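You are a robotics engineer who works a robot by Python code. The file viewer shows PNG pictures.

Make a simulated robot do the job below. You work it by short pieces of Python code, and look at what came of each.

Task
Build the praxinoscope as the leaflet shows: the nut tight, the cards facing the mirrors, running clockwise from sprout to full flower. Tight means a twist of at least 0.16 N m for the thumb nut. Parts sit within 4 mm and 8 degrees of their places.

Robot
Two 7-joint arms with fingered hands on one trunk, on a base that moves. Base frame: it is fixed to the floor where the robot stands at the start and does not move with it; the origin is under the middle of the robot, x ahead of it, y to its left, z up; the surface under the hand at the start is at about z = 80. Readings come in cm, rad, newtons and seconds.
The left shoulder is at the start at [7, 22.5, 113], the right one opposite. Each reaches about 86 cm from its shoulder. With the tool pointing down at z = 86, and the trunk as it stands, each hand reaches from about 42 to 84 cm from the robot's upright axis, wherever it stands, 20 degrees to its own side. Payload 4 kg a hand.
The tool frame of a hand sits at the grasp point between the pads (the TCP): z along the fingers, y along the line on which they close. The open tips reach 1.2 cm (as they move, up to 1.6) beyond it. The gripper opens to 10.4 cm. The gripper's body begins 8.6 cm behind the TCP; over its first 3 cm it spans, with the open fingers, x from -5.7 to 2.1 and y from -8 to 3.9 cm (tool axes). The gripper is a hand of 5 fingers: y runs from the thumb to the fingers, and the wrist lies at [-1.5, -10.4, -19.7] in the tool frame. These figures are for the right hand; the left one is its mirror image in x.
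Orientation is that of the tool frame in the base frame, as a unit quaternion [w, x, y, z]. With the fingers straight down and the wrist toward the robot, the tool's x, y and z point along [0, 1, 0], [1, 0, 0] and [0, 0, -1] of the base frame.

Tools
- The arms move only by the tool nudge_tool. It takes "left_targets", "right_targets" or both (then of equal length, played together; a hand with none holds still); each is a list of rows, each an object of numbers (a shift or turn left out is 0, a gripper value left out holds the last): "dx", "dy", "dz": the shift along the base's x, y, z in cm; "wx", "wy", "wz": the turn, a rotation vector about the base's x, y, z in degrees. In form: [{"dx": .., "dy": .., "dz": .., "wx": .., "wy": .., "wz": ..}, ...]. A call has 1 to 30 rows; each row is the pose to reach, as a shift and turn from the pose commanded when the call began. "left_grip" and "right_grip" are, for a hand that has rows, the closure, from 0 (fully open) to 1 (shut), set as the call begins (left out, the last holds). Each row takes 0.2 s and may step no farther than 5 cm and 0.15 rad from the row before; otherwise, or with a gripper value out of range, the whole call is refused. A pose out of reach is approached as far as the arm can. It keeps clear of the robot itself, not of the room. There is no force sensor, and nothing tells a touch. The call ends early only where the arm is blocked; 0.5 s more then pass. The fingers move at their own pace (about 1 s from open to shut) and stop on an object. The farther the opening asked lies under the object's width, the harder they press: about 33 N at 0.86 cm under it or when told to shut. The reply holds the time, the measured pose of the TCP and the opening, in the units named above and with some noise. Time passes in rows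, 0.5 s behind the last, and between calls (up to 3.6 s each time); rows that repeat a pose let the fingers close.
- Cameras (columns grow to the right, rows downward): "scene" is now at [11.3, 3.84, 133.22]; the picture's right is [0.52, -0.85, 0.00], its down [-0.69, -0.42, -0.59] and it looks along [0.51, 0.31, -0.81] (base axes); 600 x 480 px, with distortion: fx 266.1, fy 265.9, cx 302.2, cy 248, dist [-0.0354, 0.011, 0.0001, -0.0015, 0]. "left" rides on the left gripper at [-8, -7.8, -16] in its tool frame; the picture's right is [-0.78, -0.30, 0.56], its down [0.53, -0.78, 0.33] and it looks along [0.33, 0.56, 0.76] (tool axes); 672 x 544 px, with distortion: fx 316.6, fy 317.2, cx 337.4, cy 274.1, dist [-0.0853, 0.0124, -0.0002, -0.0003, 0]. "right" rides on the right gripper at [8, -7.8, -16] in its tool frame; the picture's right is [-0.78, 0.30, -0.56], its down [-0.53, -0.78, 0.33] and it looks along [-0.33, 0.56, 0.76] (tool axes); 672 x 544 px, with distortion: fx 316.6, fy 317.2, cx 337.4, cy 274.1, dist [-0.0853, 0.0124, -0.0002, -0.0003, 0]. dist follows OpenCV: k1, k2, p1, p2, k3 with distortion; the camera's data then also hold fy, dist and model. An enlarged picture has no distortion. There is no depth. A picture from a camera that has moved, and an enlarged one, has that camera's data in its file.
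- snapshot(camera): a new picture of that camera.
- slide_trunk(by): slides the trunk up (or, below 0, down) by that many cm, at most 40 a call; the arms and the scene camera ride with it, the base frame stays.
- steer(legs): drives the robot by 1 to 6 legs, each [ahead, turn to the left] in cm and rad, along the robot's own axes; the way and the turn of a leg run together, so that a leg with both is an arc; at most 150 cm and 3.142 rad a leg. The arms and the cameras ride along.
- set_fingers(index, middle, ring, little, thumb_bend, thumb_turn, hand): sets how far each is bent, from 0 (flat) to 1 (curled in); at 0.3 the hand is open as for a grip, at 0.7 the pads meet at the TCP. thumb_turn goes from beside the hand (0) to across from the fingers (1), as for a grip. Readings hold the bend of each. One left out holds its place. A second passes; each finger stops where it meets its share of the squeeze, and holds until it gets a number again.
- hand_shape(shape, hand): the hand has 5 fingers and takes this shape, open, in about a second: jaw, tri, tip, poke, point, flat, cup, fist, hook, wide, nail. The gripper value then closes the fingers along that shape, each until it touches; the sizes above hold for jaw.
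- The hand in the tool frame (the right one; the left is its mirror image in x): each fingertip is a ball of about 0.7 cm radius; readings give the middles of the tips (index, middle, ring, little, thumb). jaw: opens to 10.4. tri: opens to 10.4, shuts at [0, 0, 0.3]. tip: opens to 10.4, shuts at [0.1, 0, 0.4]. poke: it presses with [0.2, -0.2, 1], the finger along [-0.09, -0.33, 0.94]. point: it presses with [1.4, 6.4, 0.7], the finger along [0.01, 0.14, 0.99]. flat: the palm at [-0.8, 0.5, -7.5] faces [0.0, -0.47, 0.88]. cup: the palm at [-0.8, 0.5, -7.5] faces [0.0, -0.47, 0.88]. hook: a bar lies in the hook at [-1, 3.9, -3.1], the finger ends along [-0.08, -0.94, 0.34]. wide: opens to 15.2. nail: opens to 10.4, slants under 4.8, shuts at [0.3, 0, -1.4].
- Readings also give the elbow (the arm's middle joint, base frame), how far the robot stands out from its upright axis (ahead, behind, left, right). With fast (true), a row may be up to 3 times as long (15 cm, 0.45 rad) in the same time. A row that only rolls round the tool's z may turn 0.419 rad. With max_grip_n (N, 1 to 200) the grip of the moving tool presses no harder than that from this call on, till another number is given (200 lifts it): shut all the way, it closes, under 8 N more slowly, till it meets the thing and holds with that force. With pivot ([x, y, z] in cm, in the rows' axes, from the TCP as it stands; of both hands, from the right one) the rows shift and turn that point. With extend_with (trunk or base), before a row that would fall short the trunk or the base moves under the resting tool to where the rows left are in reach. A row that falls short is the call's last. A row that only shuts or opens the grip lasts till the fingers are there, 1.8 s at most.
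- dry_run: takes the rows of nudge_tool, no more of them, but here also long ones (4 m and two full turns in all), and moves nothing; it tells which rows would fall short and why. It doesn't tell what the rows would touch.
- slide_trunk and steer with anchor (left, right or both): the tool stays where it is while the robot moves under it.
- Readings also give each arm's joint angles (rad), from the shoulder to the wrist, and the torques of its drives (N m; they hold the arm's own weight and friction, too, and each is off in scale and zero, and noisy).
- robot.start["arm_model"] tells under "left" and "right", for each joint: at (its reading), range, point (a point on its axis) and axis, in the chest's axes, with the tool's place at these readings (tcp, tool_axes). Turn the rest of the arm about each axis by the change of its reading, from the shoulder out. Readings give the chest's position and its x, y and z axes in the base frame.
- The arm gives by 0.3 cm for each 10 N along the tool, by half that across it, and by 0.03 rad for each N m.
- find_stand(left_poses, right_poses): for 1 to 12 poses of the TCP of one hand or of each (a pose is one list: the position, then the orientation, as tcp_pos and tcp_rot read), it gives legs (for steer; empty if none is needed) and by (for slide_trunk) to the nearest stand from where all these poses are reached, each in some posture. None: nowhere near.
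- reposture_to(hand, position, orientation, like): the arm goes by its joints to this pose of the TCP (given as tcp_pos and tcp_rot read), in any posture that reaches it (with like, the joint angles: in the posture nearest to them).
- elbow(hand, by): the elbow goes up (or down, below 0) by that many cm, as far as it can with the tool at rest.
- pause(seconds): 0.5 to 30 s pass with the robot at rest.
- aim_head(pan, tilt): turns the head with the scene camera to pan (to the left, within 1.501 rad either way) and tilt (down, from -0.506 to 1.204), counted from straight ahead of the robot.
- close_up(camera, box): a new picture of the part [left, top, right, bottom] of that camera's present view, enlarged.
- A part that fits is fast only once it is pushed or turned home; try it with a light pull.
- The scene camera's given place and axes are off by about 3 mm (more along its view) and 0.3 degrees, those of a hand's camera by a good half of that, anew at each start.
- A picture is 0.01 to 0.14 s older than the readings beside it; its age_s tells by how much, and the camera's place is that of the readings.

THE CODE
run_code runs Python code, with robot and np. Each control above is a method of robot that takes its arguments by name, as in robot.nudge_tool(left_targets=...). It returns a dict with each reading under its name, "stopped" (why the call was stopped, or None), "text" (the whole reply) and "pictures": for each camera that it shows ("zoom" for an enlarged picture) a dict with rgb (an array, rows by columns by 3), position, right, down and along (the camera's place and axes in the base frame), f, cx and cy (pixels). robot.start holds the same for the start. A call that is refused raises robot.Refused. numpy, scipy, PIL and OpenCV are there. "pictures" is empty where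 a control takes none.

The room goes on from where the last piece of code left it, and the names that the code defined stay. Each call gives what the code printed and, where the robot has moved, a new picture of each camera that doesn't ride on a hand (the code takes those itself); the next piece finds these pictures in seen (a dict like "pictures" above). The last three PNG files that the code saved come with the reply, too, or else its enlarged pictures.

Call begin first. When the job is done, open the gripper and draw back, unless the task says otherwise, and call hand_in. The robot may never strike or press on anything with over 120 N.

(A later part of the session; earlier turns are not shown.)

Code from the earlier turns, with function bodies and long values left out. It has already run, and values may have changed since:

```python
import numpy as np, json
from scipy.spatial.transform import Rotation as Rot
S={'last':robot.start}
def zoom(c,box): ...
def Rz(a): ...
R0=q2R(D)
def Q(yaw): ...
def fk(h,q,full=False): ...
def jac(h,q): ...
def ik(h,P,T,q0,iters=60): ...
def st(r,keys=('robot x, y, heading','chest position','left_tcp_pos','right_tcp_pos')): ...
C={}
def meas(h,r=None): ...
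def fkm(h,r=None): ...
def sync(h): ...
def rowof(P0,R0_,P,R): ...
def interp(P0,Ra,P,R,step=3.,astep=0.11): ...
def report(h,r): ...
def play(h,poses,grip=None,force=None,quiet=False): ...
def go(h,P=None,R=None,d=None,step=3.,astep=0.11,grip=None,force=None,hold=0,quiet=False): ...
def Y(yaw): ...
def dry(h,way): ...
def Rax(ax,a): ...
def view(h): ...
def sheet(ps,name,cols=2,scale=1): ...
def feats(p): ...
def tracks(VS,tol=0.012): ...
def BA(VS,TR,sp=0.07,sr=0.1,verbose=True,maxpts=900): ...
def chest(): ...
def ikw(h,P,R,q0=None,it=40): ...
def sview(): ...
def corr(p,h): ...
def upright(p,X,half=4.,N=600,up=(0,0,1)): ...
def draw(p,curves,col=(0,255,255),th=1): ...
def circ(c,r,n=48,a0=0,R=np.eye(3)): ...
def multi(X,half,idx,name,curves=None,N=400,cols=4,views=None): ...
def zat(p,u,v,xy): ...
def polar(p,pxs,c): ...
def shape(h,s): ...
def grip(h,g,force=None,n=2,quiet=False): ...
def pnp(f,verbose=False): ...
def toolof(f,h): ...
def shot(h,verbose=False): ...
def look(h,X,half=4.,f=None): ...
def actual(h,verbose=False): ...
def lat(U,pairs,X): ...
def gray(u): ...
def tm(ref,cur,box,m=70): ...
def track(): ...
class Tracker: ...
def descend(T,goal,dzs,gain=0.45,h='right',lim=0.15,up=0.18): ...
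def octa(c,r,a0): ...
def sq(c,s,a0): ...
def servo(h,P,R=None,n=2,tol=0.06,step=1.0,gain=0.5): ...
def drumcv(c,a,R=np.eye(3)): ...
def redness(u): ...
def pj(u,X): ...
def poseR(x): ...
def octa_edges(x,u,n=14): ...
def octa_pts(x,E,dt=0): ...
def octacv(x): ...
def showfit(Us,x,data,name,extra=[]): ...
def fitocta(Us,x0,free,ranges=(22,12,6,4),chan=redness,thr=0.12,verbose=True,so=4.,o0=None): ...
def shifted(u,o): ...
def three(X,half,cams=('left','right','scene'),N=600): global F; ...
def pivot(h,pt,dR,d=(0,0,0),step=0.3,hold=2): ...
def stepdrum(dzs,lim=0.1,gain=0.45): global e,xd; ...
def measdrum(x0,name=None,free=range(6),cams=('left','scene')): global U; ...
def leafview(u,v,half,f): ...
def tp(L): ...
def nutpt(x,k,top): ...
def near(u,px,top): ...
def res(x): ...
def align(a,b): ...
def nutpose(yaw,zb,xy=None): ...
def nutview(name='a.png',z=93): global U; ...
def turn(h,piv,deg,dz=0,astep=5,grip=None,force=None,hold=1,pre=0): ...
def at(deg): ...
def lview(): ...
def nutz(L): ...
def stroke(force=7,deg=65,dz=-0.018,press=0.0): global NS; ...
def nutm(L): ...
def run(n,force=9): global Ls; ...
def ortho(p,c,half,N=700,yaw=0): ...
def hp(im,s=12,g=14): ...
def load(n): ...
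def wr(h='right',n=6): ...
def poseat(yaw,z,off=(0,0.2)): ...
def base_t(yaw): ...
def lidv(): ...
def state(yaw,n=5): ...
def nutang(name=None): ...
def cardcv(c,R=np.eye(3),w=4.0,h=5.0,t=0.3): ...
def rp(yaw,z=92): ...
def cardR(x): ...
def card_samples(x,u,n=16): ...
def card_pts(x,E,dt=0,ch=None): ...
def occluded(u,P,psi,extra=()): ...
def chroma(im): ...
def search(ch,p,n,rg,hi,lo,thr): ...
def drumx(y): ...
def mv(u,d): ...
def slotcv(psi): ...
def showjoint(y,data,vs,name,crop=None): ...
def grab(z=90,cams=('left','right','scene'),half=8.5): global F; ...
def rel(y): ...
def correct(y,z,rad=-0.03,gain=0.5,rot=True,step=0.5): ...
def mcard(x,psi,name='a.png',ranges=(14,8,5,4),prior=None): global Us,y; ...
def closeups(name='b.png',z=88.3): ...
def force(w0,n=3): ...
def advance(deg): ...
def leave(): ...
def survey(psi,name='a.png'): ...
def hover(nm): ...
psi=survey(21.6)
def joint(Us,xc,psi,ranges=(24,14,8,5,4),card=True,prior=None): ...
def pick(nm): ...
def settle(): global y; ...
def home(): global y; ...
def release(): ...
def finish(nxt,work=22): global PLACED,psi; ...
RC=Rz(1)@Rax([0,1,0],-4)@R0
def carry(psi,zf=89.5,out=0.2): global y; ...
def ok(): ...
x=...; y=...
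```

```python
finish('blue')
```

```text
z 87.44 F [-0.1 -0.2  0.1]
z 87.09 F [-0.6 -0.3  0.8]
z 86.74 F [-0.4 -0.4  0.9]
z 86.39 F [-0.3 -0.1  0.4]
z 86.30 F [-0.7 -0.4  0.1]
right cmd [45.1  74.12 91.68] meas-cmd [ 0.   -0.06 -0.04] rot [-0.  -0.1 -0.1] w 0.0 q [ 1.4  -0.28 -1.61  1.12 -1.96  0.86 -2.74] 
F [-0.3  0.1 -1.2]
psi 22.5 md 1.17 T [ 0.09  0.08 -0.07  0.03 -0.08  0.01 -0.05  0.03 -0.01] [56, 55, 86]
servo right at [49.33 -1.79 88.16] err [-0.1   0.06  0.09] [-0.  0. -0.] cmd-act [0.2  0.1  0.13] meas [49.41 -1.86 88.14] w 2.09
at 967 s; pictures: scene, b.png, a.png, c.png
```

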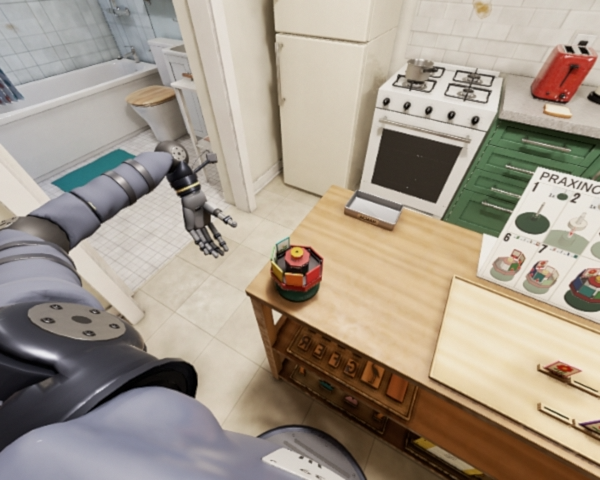

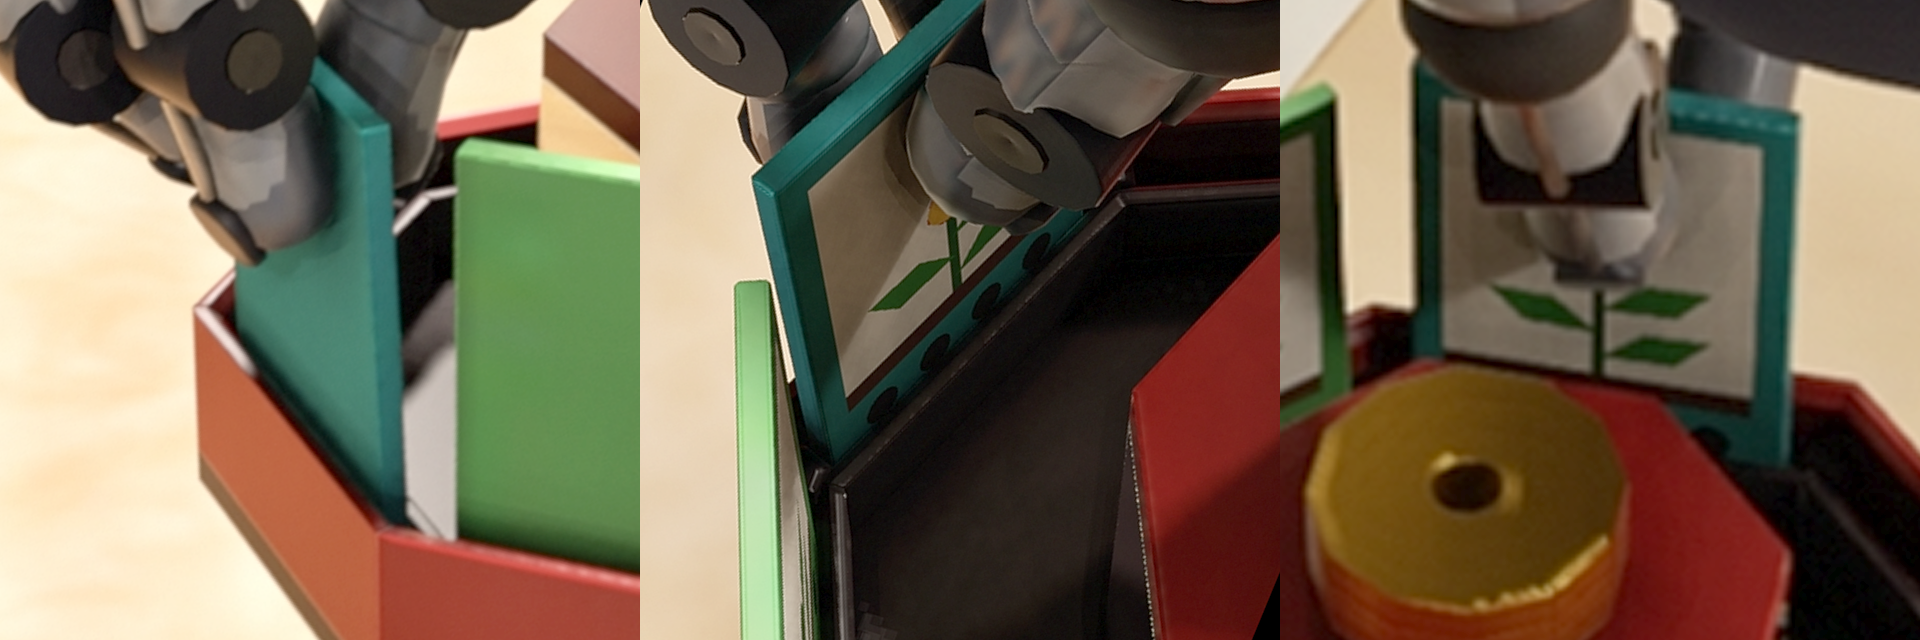

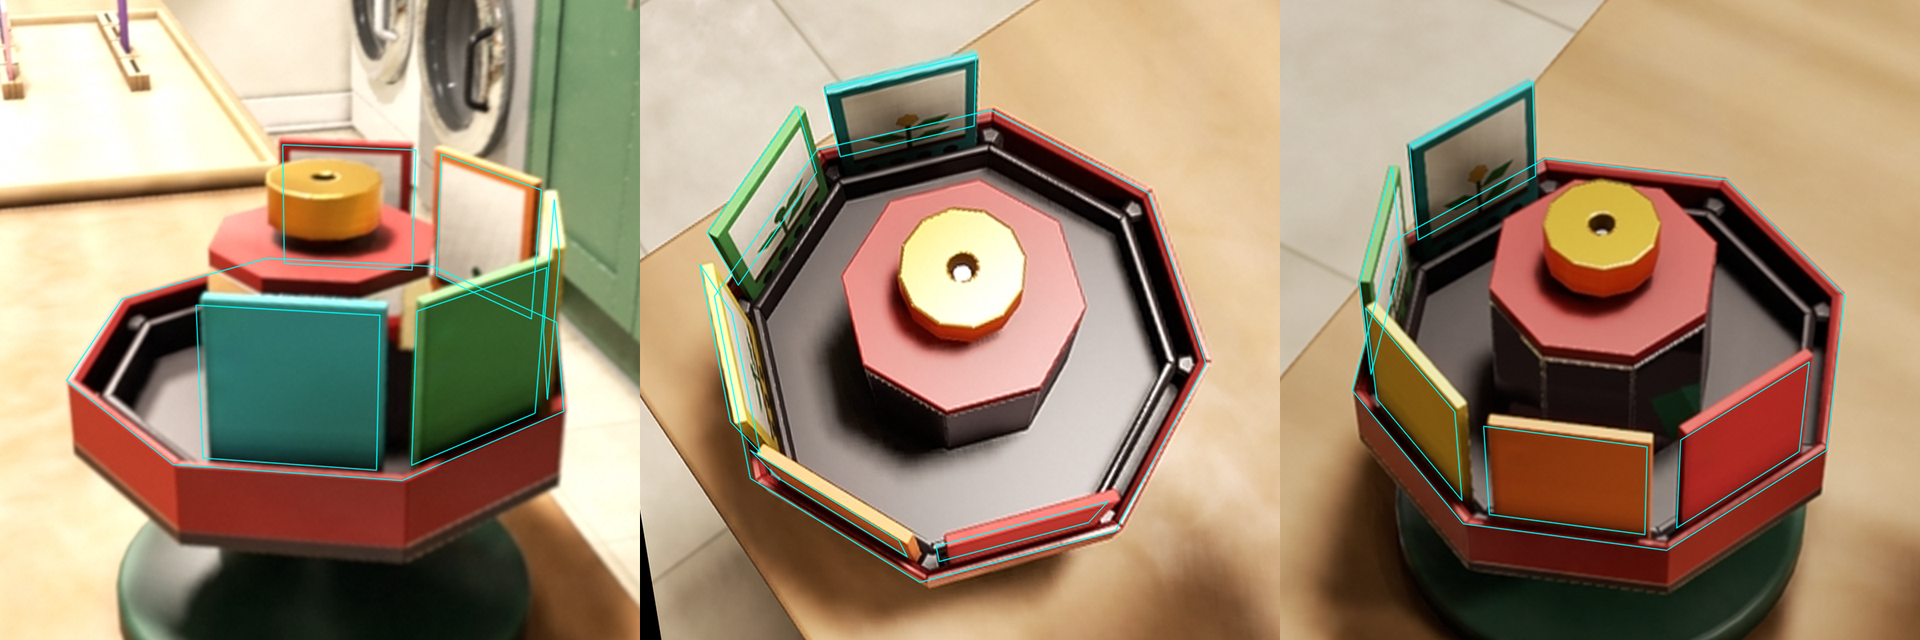

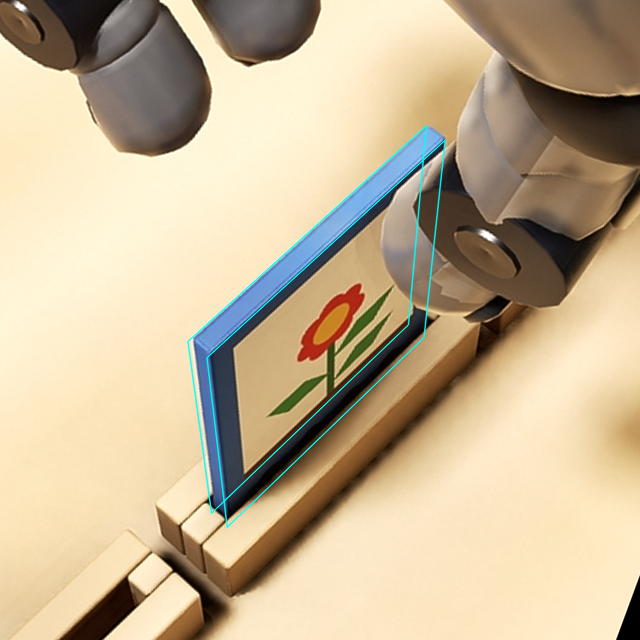

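```python
pick('blue'); carry(psi)
if ok():
    x=correct(y,89.1); y=mcard(x,y[6],None); settle()
```

```text
servo right at [49.26 -1.74 85.71] err [-0.03  0.01 -0.01] [-0.  0. -0.] cmd-act [0.16 0.06 0.17] meas [49.2  -1.73 85.78] w 2.09
grip 1.0 w 0.01 bend [0.7, 0.7, 1.0, 1.0, 0.7, 1.0] tips [[0.79, 0.64, 0.41], [-0.93, 0.74, 0.34], [-2.45, -0.61, -6.36], [-3.7, -0.6, -6.88], [-0.04, -0.61, 0.36]]
rel [ 0.42 -0.01 89.36  1.61 -2.52 -1.45] psi 23.3 miss [ 0.17  0.16 -0.14] md 0.88 n [(46, 38), (42, 37), (70, 39)] T [ 0.03  0.05 -0.05  0.08  0.18  0.06 -0.07  0.   -0.06]
rel [ 0.42 -0.02 89.35  1.69 -2.62 -1.52] psi 23.5 miss [ 0.  0. -0.] md 0.95 n [(43, 38), (41, 38), (73, 39)] T [ 0.03  0.05 -0.06  0.07  0.18  0.04 -0.07  0.01 -0.06]
rel [ 0.21  0.2  89.    1.53 -1.72  1.28] psi 23.2 miss [ 0.08  0.18 -0.1 ] md 0.77 n [(41, 36), (38, 37), (69, 44)] T [ 0.06  0.06 -0.06 -0.01 -0.08  0.1  -0.07 -0.   -0.02]
rel [ 0.02 -0.   88.78 -0.52  1.94 -0.12] psi 23.3 miss [-0.03 -0.05  0.08] md 0.85 n [(42, 39), (37, 33), (70, 44)] T [ 0.05  0.06 -0.07 -0.05 -0.06  0.05 -0.07 -0.   -0.  ]
rel [-0.04 -0.1  88.43  1.14  0.72 -0.53] psi 23.3 miss [ 0.01 -0.1   0.08] md 0.96 n [(45, 38), (36, 43), (70, 43)] T [ 0.04  0.04 -0.07 -0.02 -0.08  0.06 -0.06  0.03 -0.  ]
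rel [-0.01 -0.11 87.79  0.38  0.81 -0.73] psi 23.2 miss [ 0.03 -0.06 -0.01] md 1.11 n [(40, 23), (33, 45), (79, 31)] T [ 0.05  0.05 -0.07 -0.01 -0.09  0.06 -0.08 -0.01 -0.01]
rel [ 0.03  0.07 87.88  0.89  0.09 -0.74] psi 23.1 miss [-0.01  0.11  0.08] md 0.80 n [(42, 25), (35, 37), (74, 29)] T [ 0.06  0.06 -0.07 -0.04 -0.08  0.04 -0.07 -0.01 -0.01]
at 991 s; pictures: scene, c.png, a.png, b.png
```

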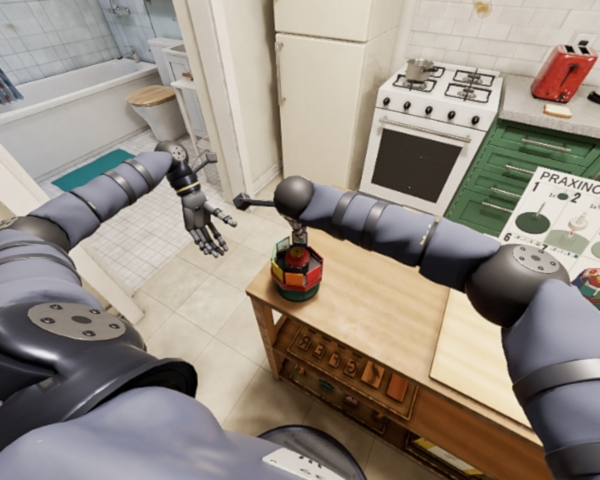

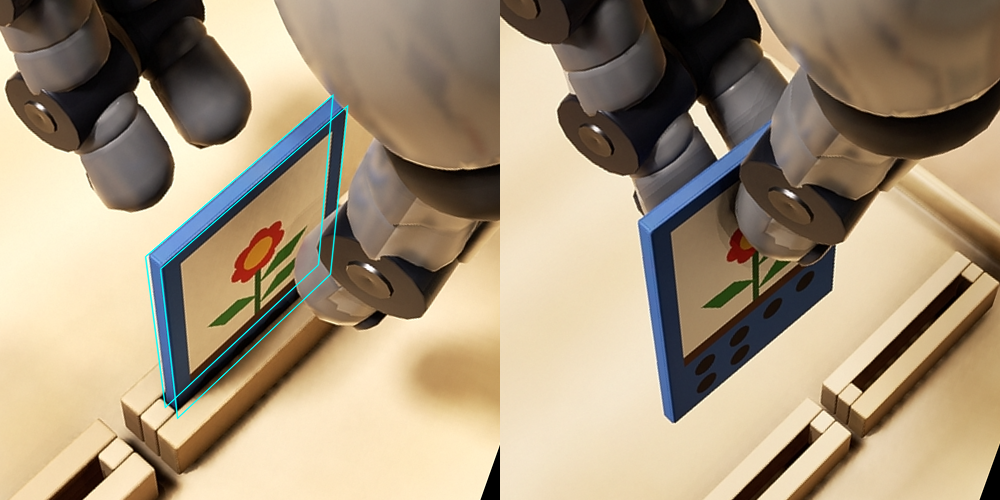

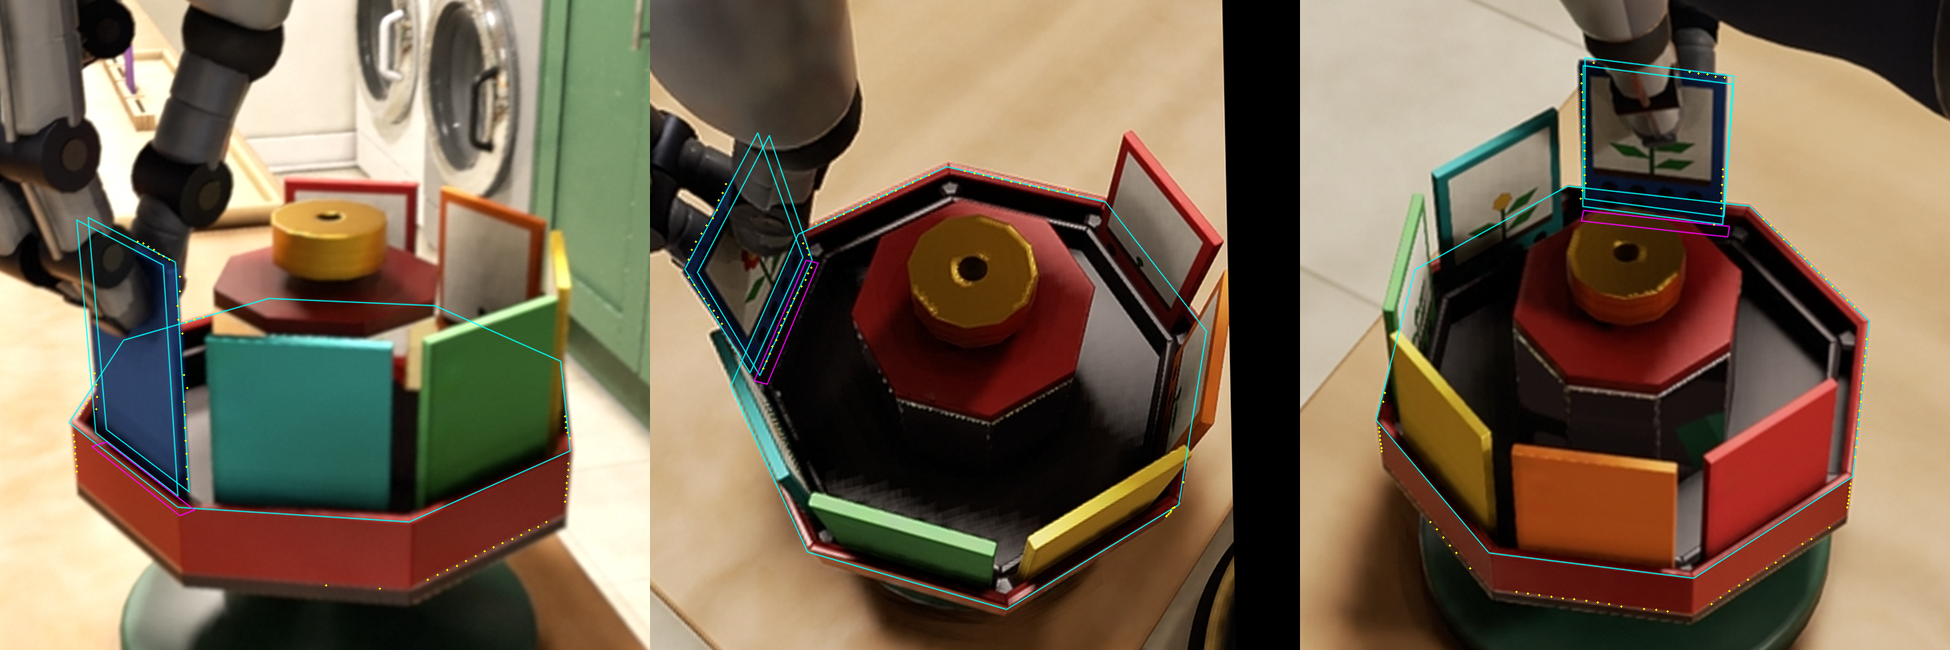

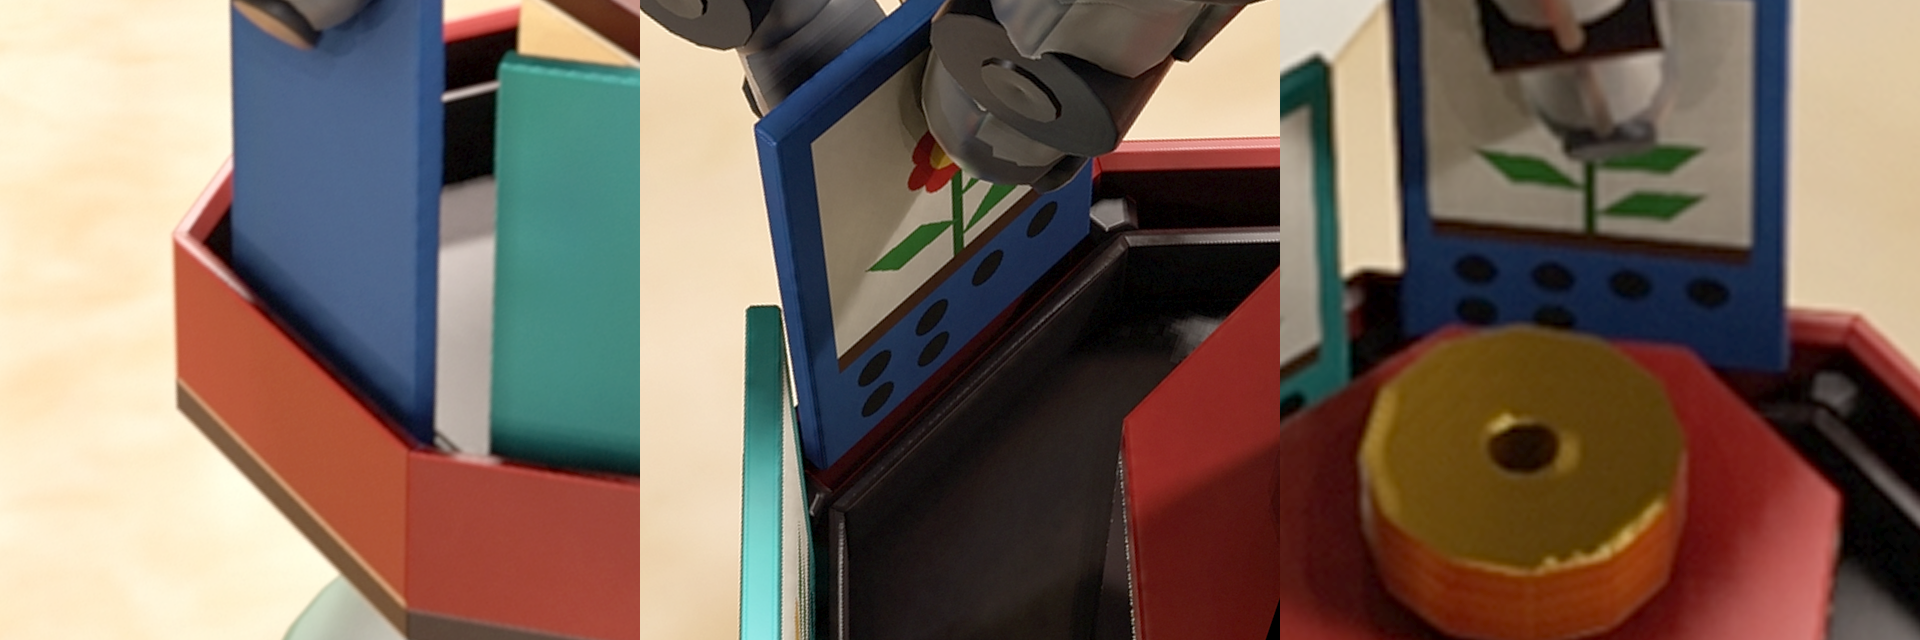

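```python
print(C['right'])
import inspect
finish('purple',work=20)
```

```text
(array([48.012, 71.037, 93.104]), array([[-0.405,  0.913,  0.043],
       [ 0.913,  0.406, -0.031],
       [-0.046,  0.027, -0.999]]))
z 87.53 F [ 0.1  0.3 -0.1]
z 87.18 F [-0.9  0.1  0.5]
z 86.83 F [-0.4  0.4 -0.6]
z 86.48 F [-0.5  0.   0.1]
z 86.30 F [-0.3  0.3 -0.6]
right cmd [45.08 73.86 91.6 ] meas-cmd [-0.19 -0.   -0.12] rot [-0.  0. -0.] w 0.01 q [ 1.4  -0.28 -1.62  1.12 -1.99  0.87 -2.76] 
F [ 0.1 -0.1 -1.7]
psi 21.1 md 0.65 T [ 0.15  0.08 -0.05  0.07 -0.03  0.02 -0.05 -0.02 -0.01] [43, 51, 74]
servo right at [40.64  3.83 88.21] err [0.06 0.04 0.04] [-0.2  0.2  0.1] cmd-act [0.1  0.03 0.11] meas [40.77  3.7  88.33] w 2.38
at 1028 s; pictures: scene, b.png, a.png, c.png
```

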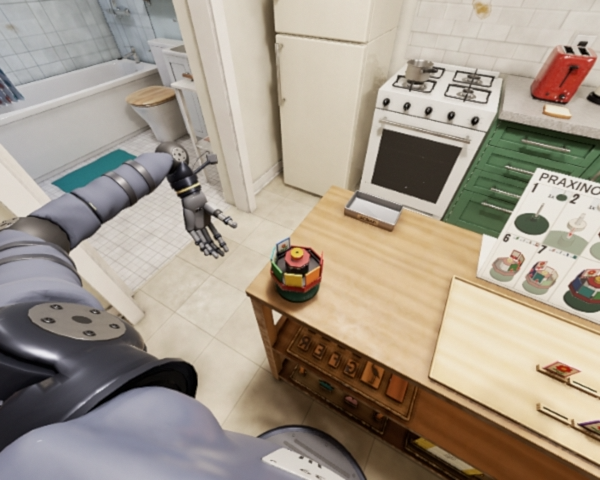

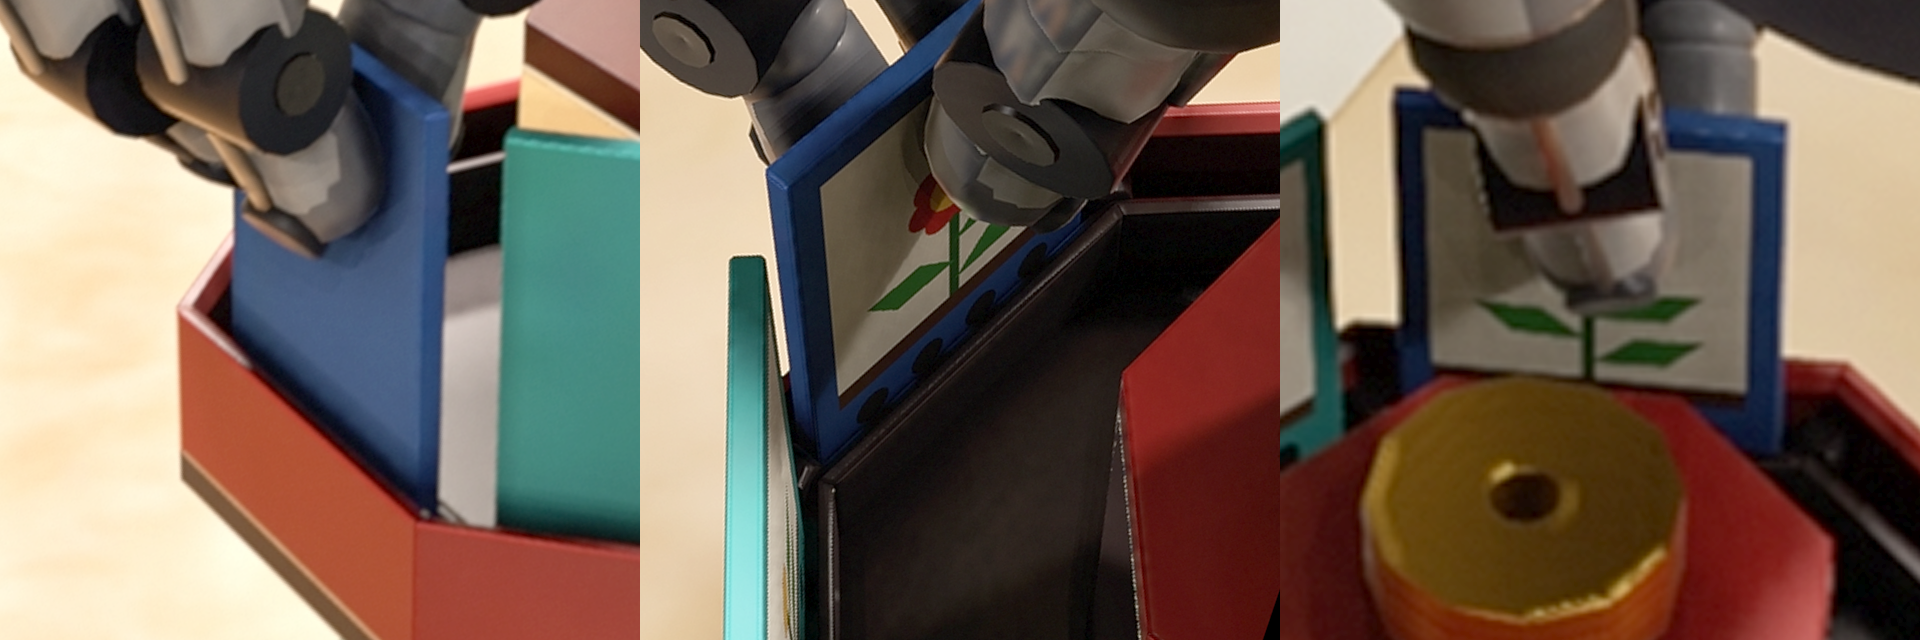

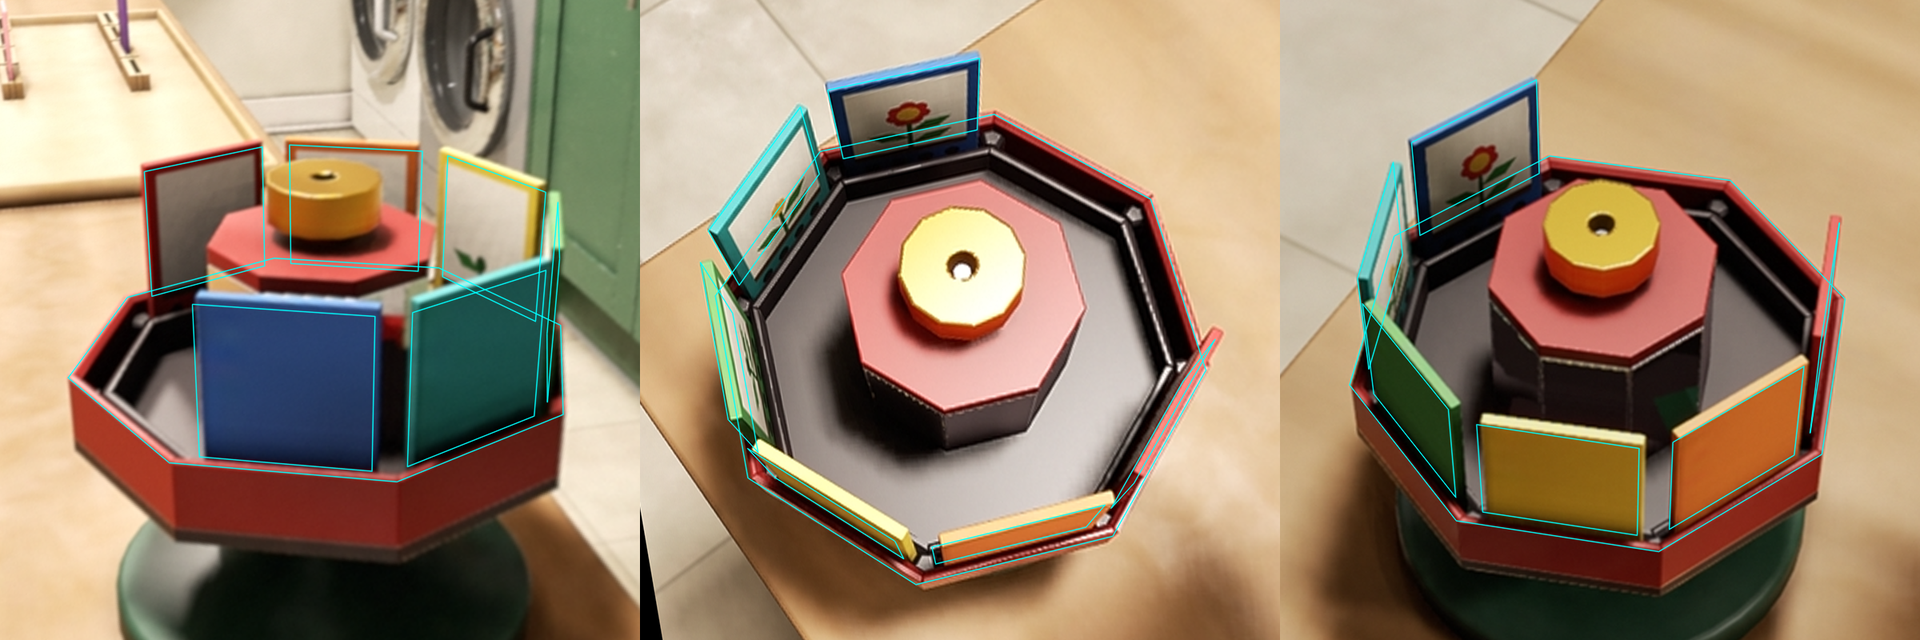

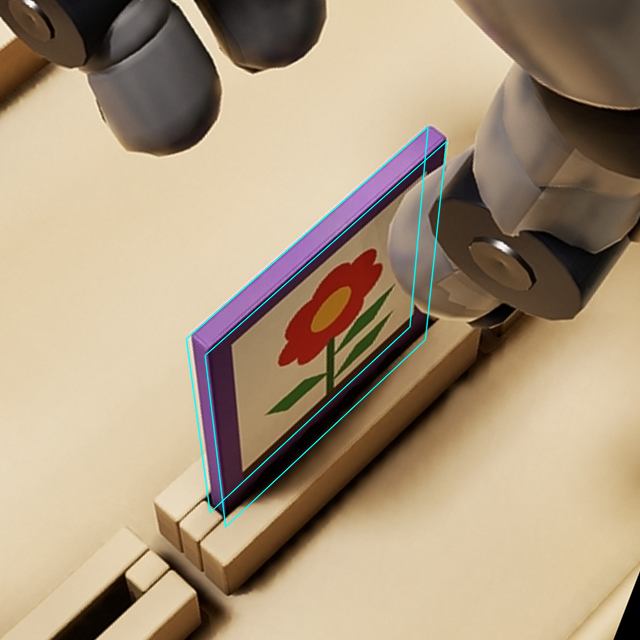

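```python
pick('purple'); carry(psi)
if ok():
    x=correct(y,89.1); y=mcard(x,y[6],None); settle()
R=C['right'][1]; print('hand yaw',np.degrees(np.arctan2(R[1,1],R[0,1])))
```

```text
servo right at [40.73  3.77 85.74] err [-0.03  0.1  -0.04] [-0.2  0.2  0.1] cmd-act [0.15 0.19 0.19] meas [40.73  3.7  85.76] w 2.38
grip 1.0 w 0.0 bend [0.7, 0.71, 1.0, 1.0, 0.69, 1.0] tips [[0.81, 0.52, 0.45], [-0.98, 0.39, 0.46], [-2.49, -0.62, -6.52], [-3.54, -0.69, -6.95], [-0.18, -0.93, 0.28]]
rel [ 0.32 -0.15 89.42  0.47 -1.66 -0.51] psi 21.5 miss [ 0.15 -0.06 -0.08] md 0.91 n [(31, 41), (24, 46), (70, 48)] T [ 0.13  0.06 -0.05 -0.    0.01 -0.05  0.   -0.05  0.01]
rel [ 0.32 -0.14 89.42  0.46 -1.68 -0.42] psi 21.4 miss [ 0.  0. -0.] md 0.86 n [(32, 41), (26, 45), (71, 48)] T [ 0.13  0.05 -0.05  0.    0.   -0.04  0.   -0.07  0.  ]
rel [ 0.01 -0.01 89.05 -0.53  0.43 -0.78] psi 21.7 miss [-0.04  0.03 -0.05] md 0.90 n [(32, 43), (27, 42), (70, 47)] T [ 0.12  0.06 -0.04 -0.01  0.07 -0.03 -0.04 -0.03 -0.03]
rel [-0.01  0.04 88.62 -0.08  0.73  1.32] psi 21.3 miss [-0.01  0.01 -0.08] md 1.16 n [(36, 41), (28, 47), (70, 41)] T [ 0.13  0.06 -0.04  0.01  0.03 -0.04 -0.02 -0.02 -0.01]
rel [-0.07 -0.05 88.38 -0.2   1.34 -1.84] psi 22.2 miss [-0.05 -0.01  0.03] md 0.93 n [(35, 29), (25, 46), (71, 45)] T [ 0.08  0.05 -0.06  0.03 -0.    0.01 -0.04 -0.03 -0.02]
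rel [-0.08 -0.11 87.73  0.07  1.51 -1.72] psi 22.1 miss [-0.   -0.1  -0.07] md 0.85 n [(33, 16), (24, 48), (72, 37)] T [ 0.09  0.05 -0.05  0.01  0.02  0.   -0.02 -0.04 -0.02]
rel [ 0.07 -0.09 87.82  0.01  1.3  -1.52] psi 22.0 miss [0.12 0.   0.02] md 0.65 n [(32, 17), (24, 47), (70, 26)] T [ 0.09  0.04 -0.05  0.    0.04 -0.02 -0.02 -0.05 -0.03]
hand yaw 23.32127322342824
at 1051 s; pictures: scene, c.png, a.png, b.png
```

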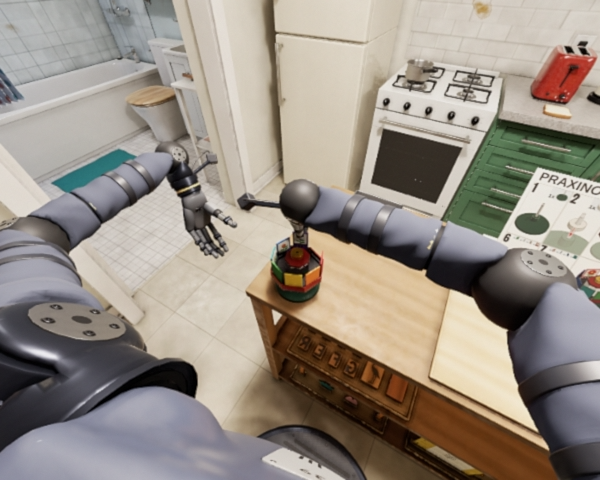

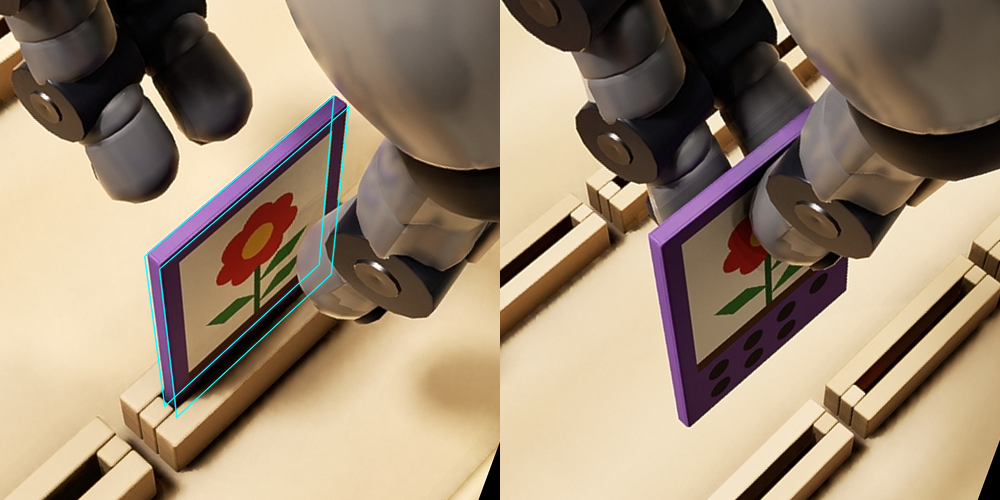

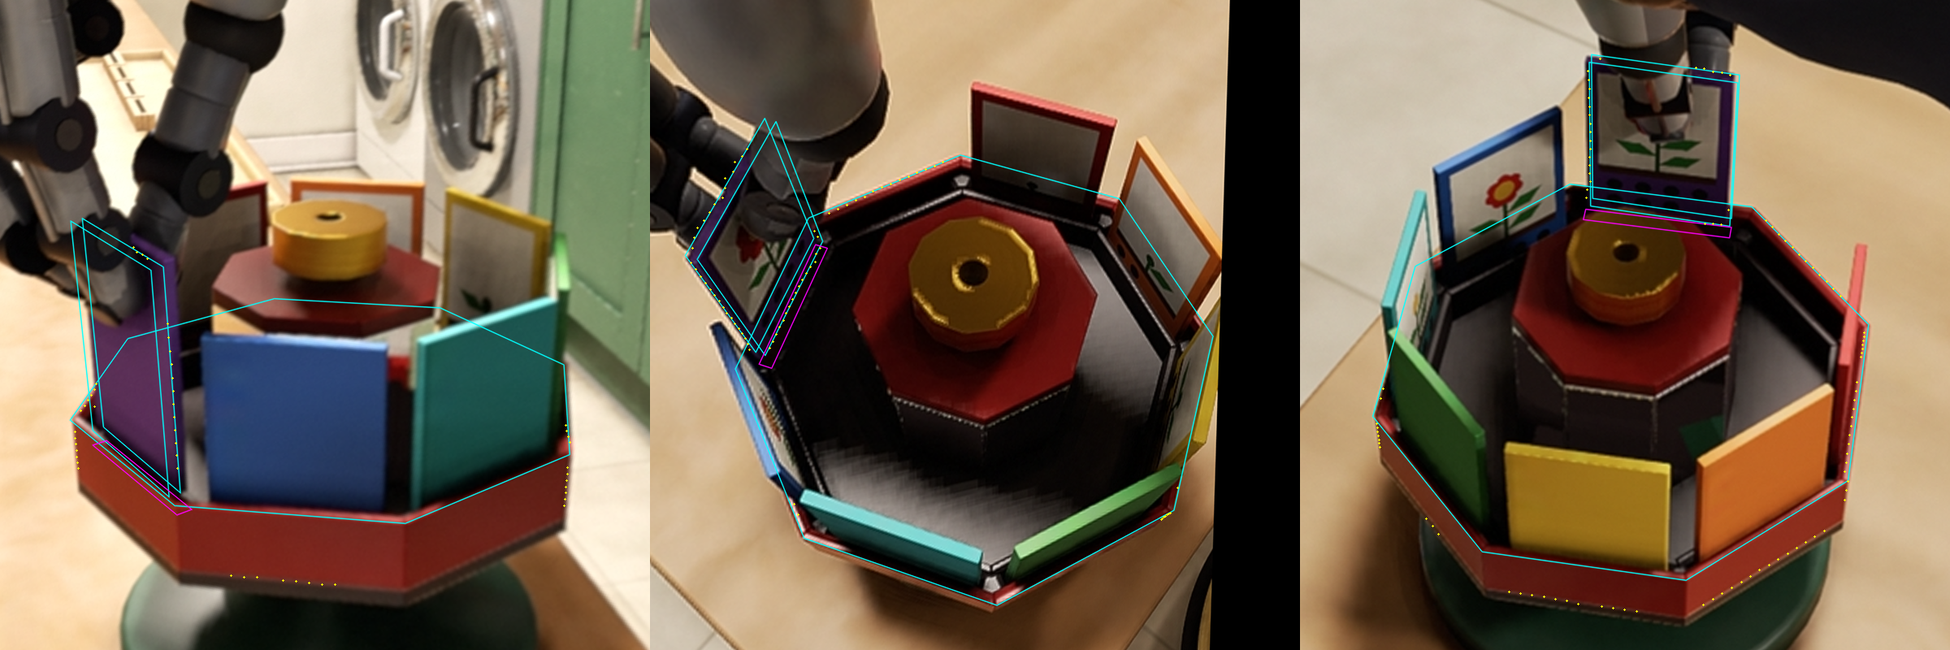

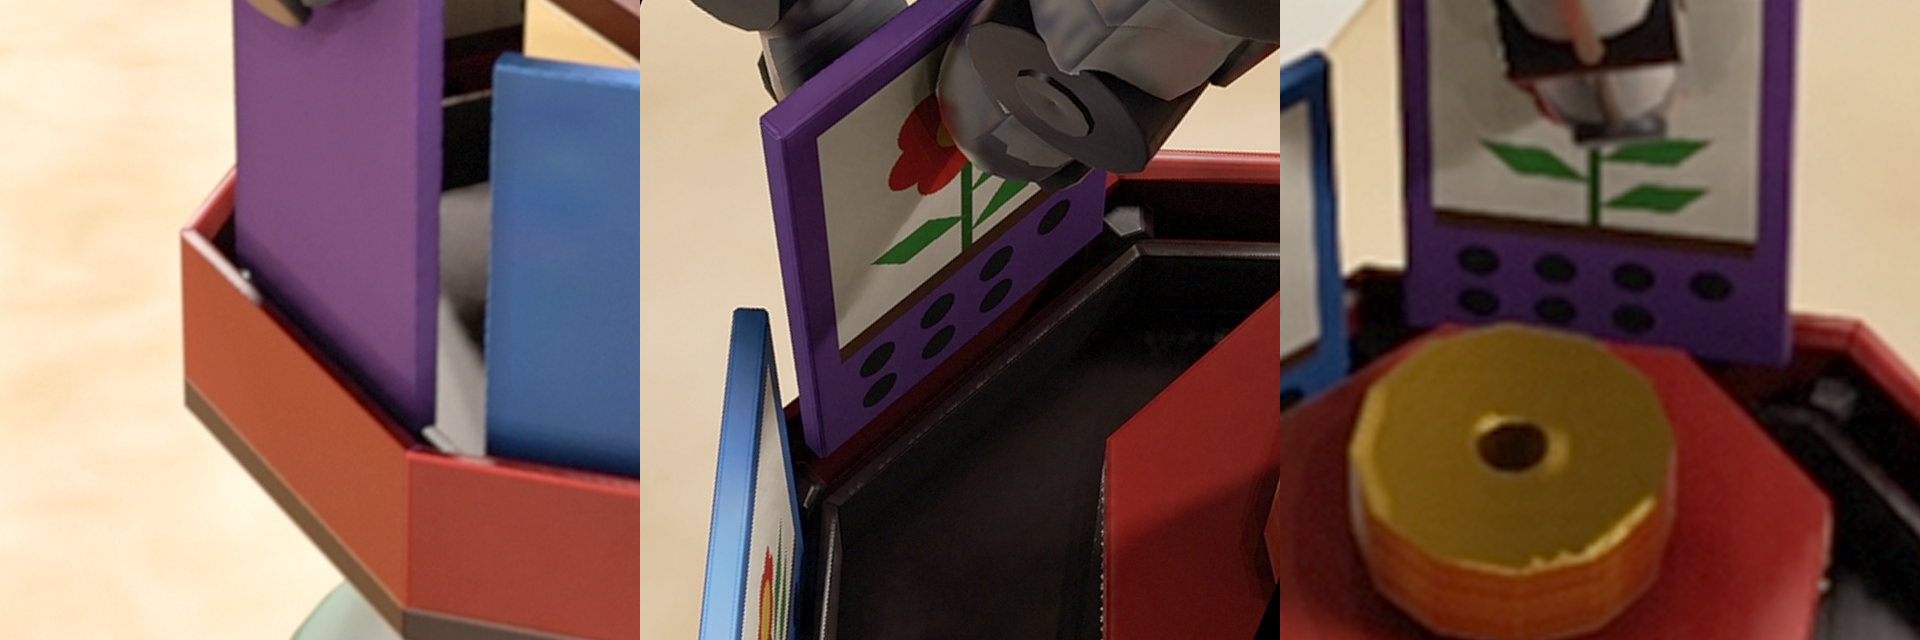

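```python
x=np.r_[rp(y[6],87.95)+Rz(y[6])@[-0.08,0,0],0,0,y[6]]
y=mcard(x,y[6],ranges=(8,6,4,4),prior=np.array([.3,.3,.3,2,2,2]))
```

```text
rel [-0.06  0.04 88.09 -0.31  0.1  -1.14] psi 21.8 miss [0.01 0.02 0.14] md 0.88 n [(34, 34), (24, 44), (71, 30)] T [ 0.1   0.05 -0.05  0.01  0.05 -0.04 -0.01 -0.05 -0.02]
at 1051 s; pictures: a.png
```

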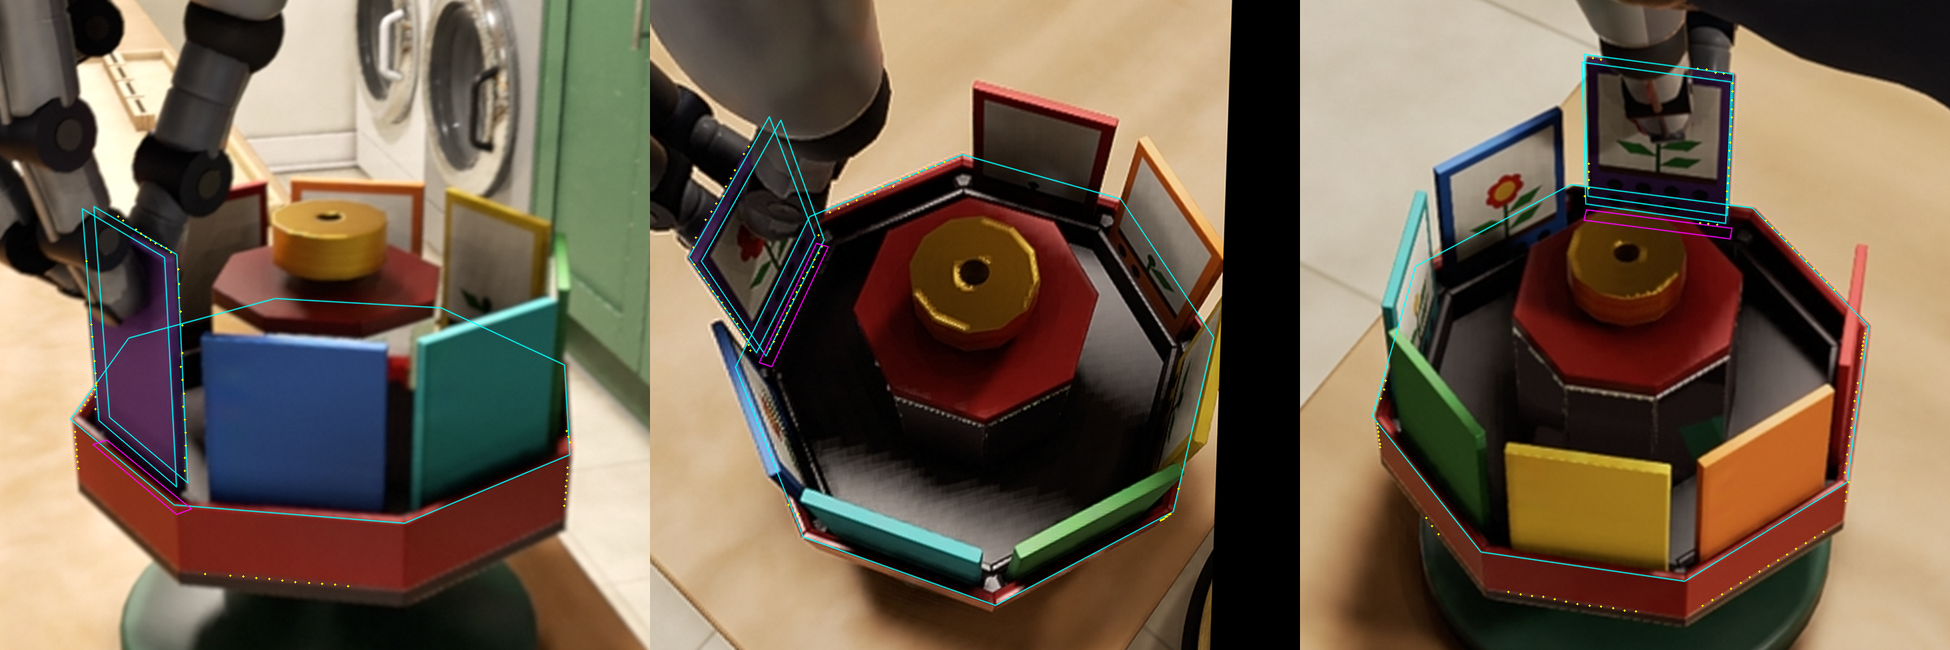

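```python
finish('pink',work=20)
```

```text
z 87.74 F [-0.1 -0.   0.1]
z 87.39 F [-0.4 -0.   0.2]
z 87.04 F [-0.3  0.1  0. ]
z 86.69 F [-0.5 -0.2  0.7]
z 86.34 F [-0.8 -0.1 -1.1]
right cmd [45.17 73.97 91.58] meas-cmd [-0.11 -0.05 -0.13] rot [-0.  -0.3  0. ] w 0.0 q [ 1.39 -0.26 -1.61  1.12 -1.95  0.83 -2.8 ] 
F [ 0.2  0.2 -0.7]
psi 20.6 md 0.61 T [ 0.09  0.03 -0.05  0.02  0.01  0.02 -0.06 -0.02 -0.02] [35, 33, 75]
servo right at [49.17  9.49 88.33] err [ 0.06 -0.02 -0.08] [0.2 0.  0.2] cmd-act [-0.05  0.02  0.13] meas [49.36  9.41 88.32] w 2.18
at 1090 s; pictures: scene, b.png, a.png, c.png
```

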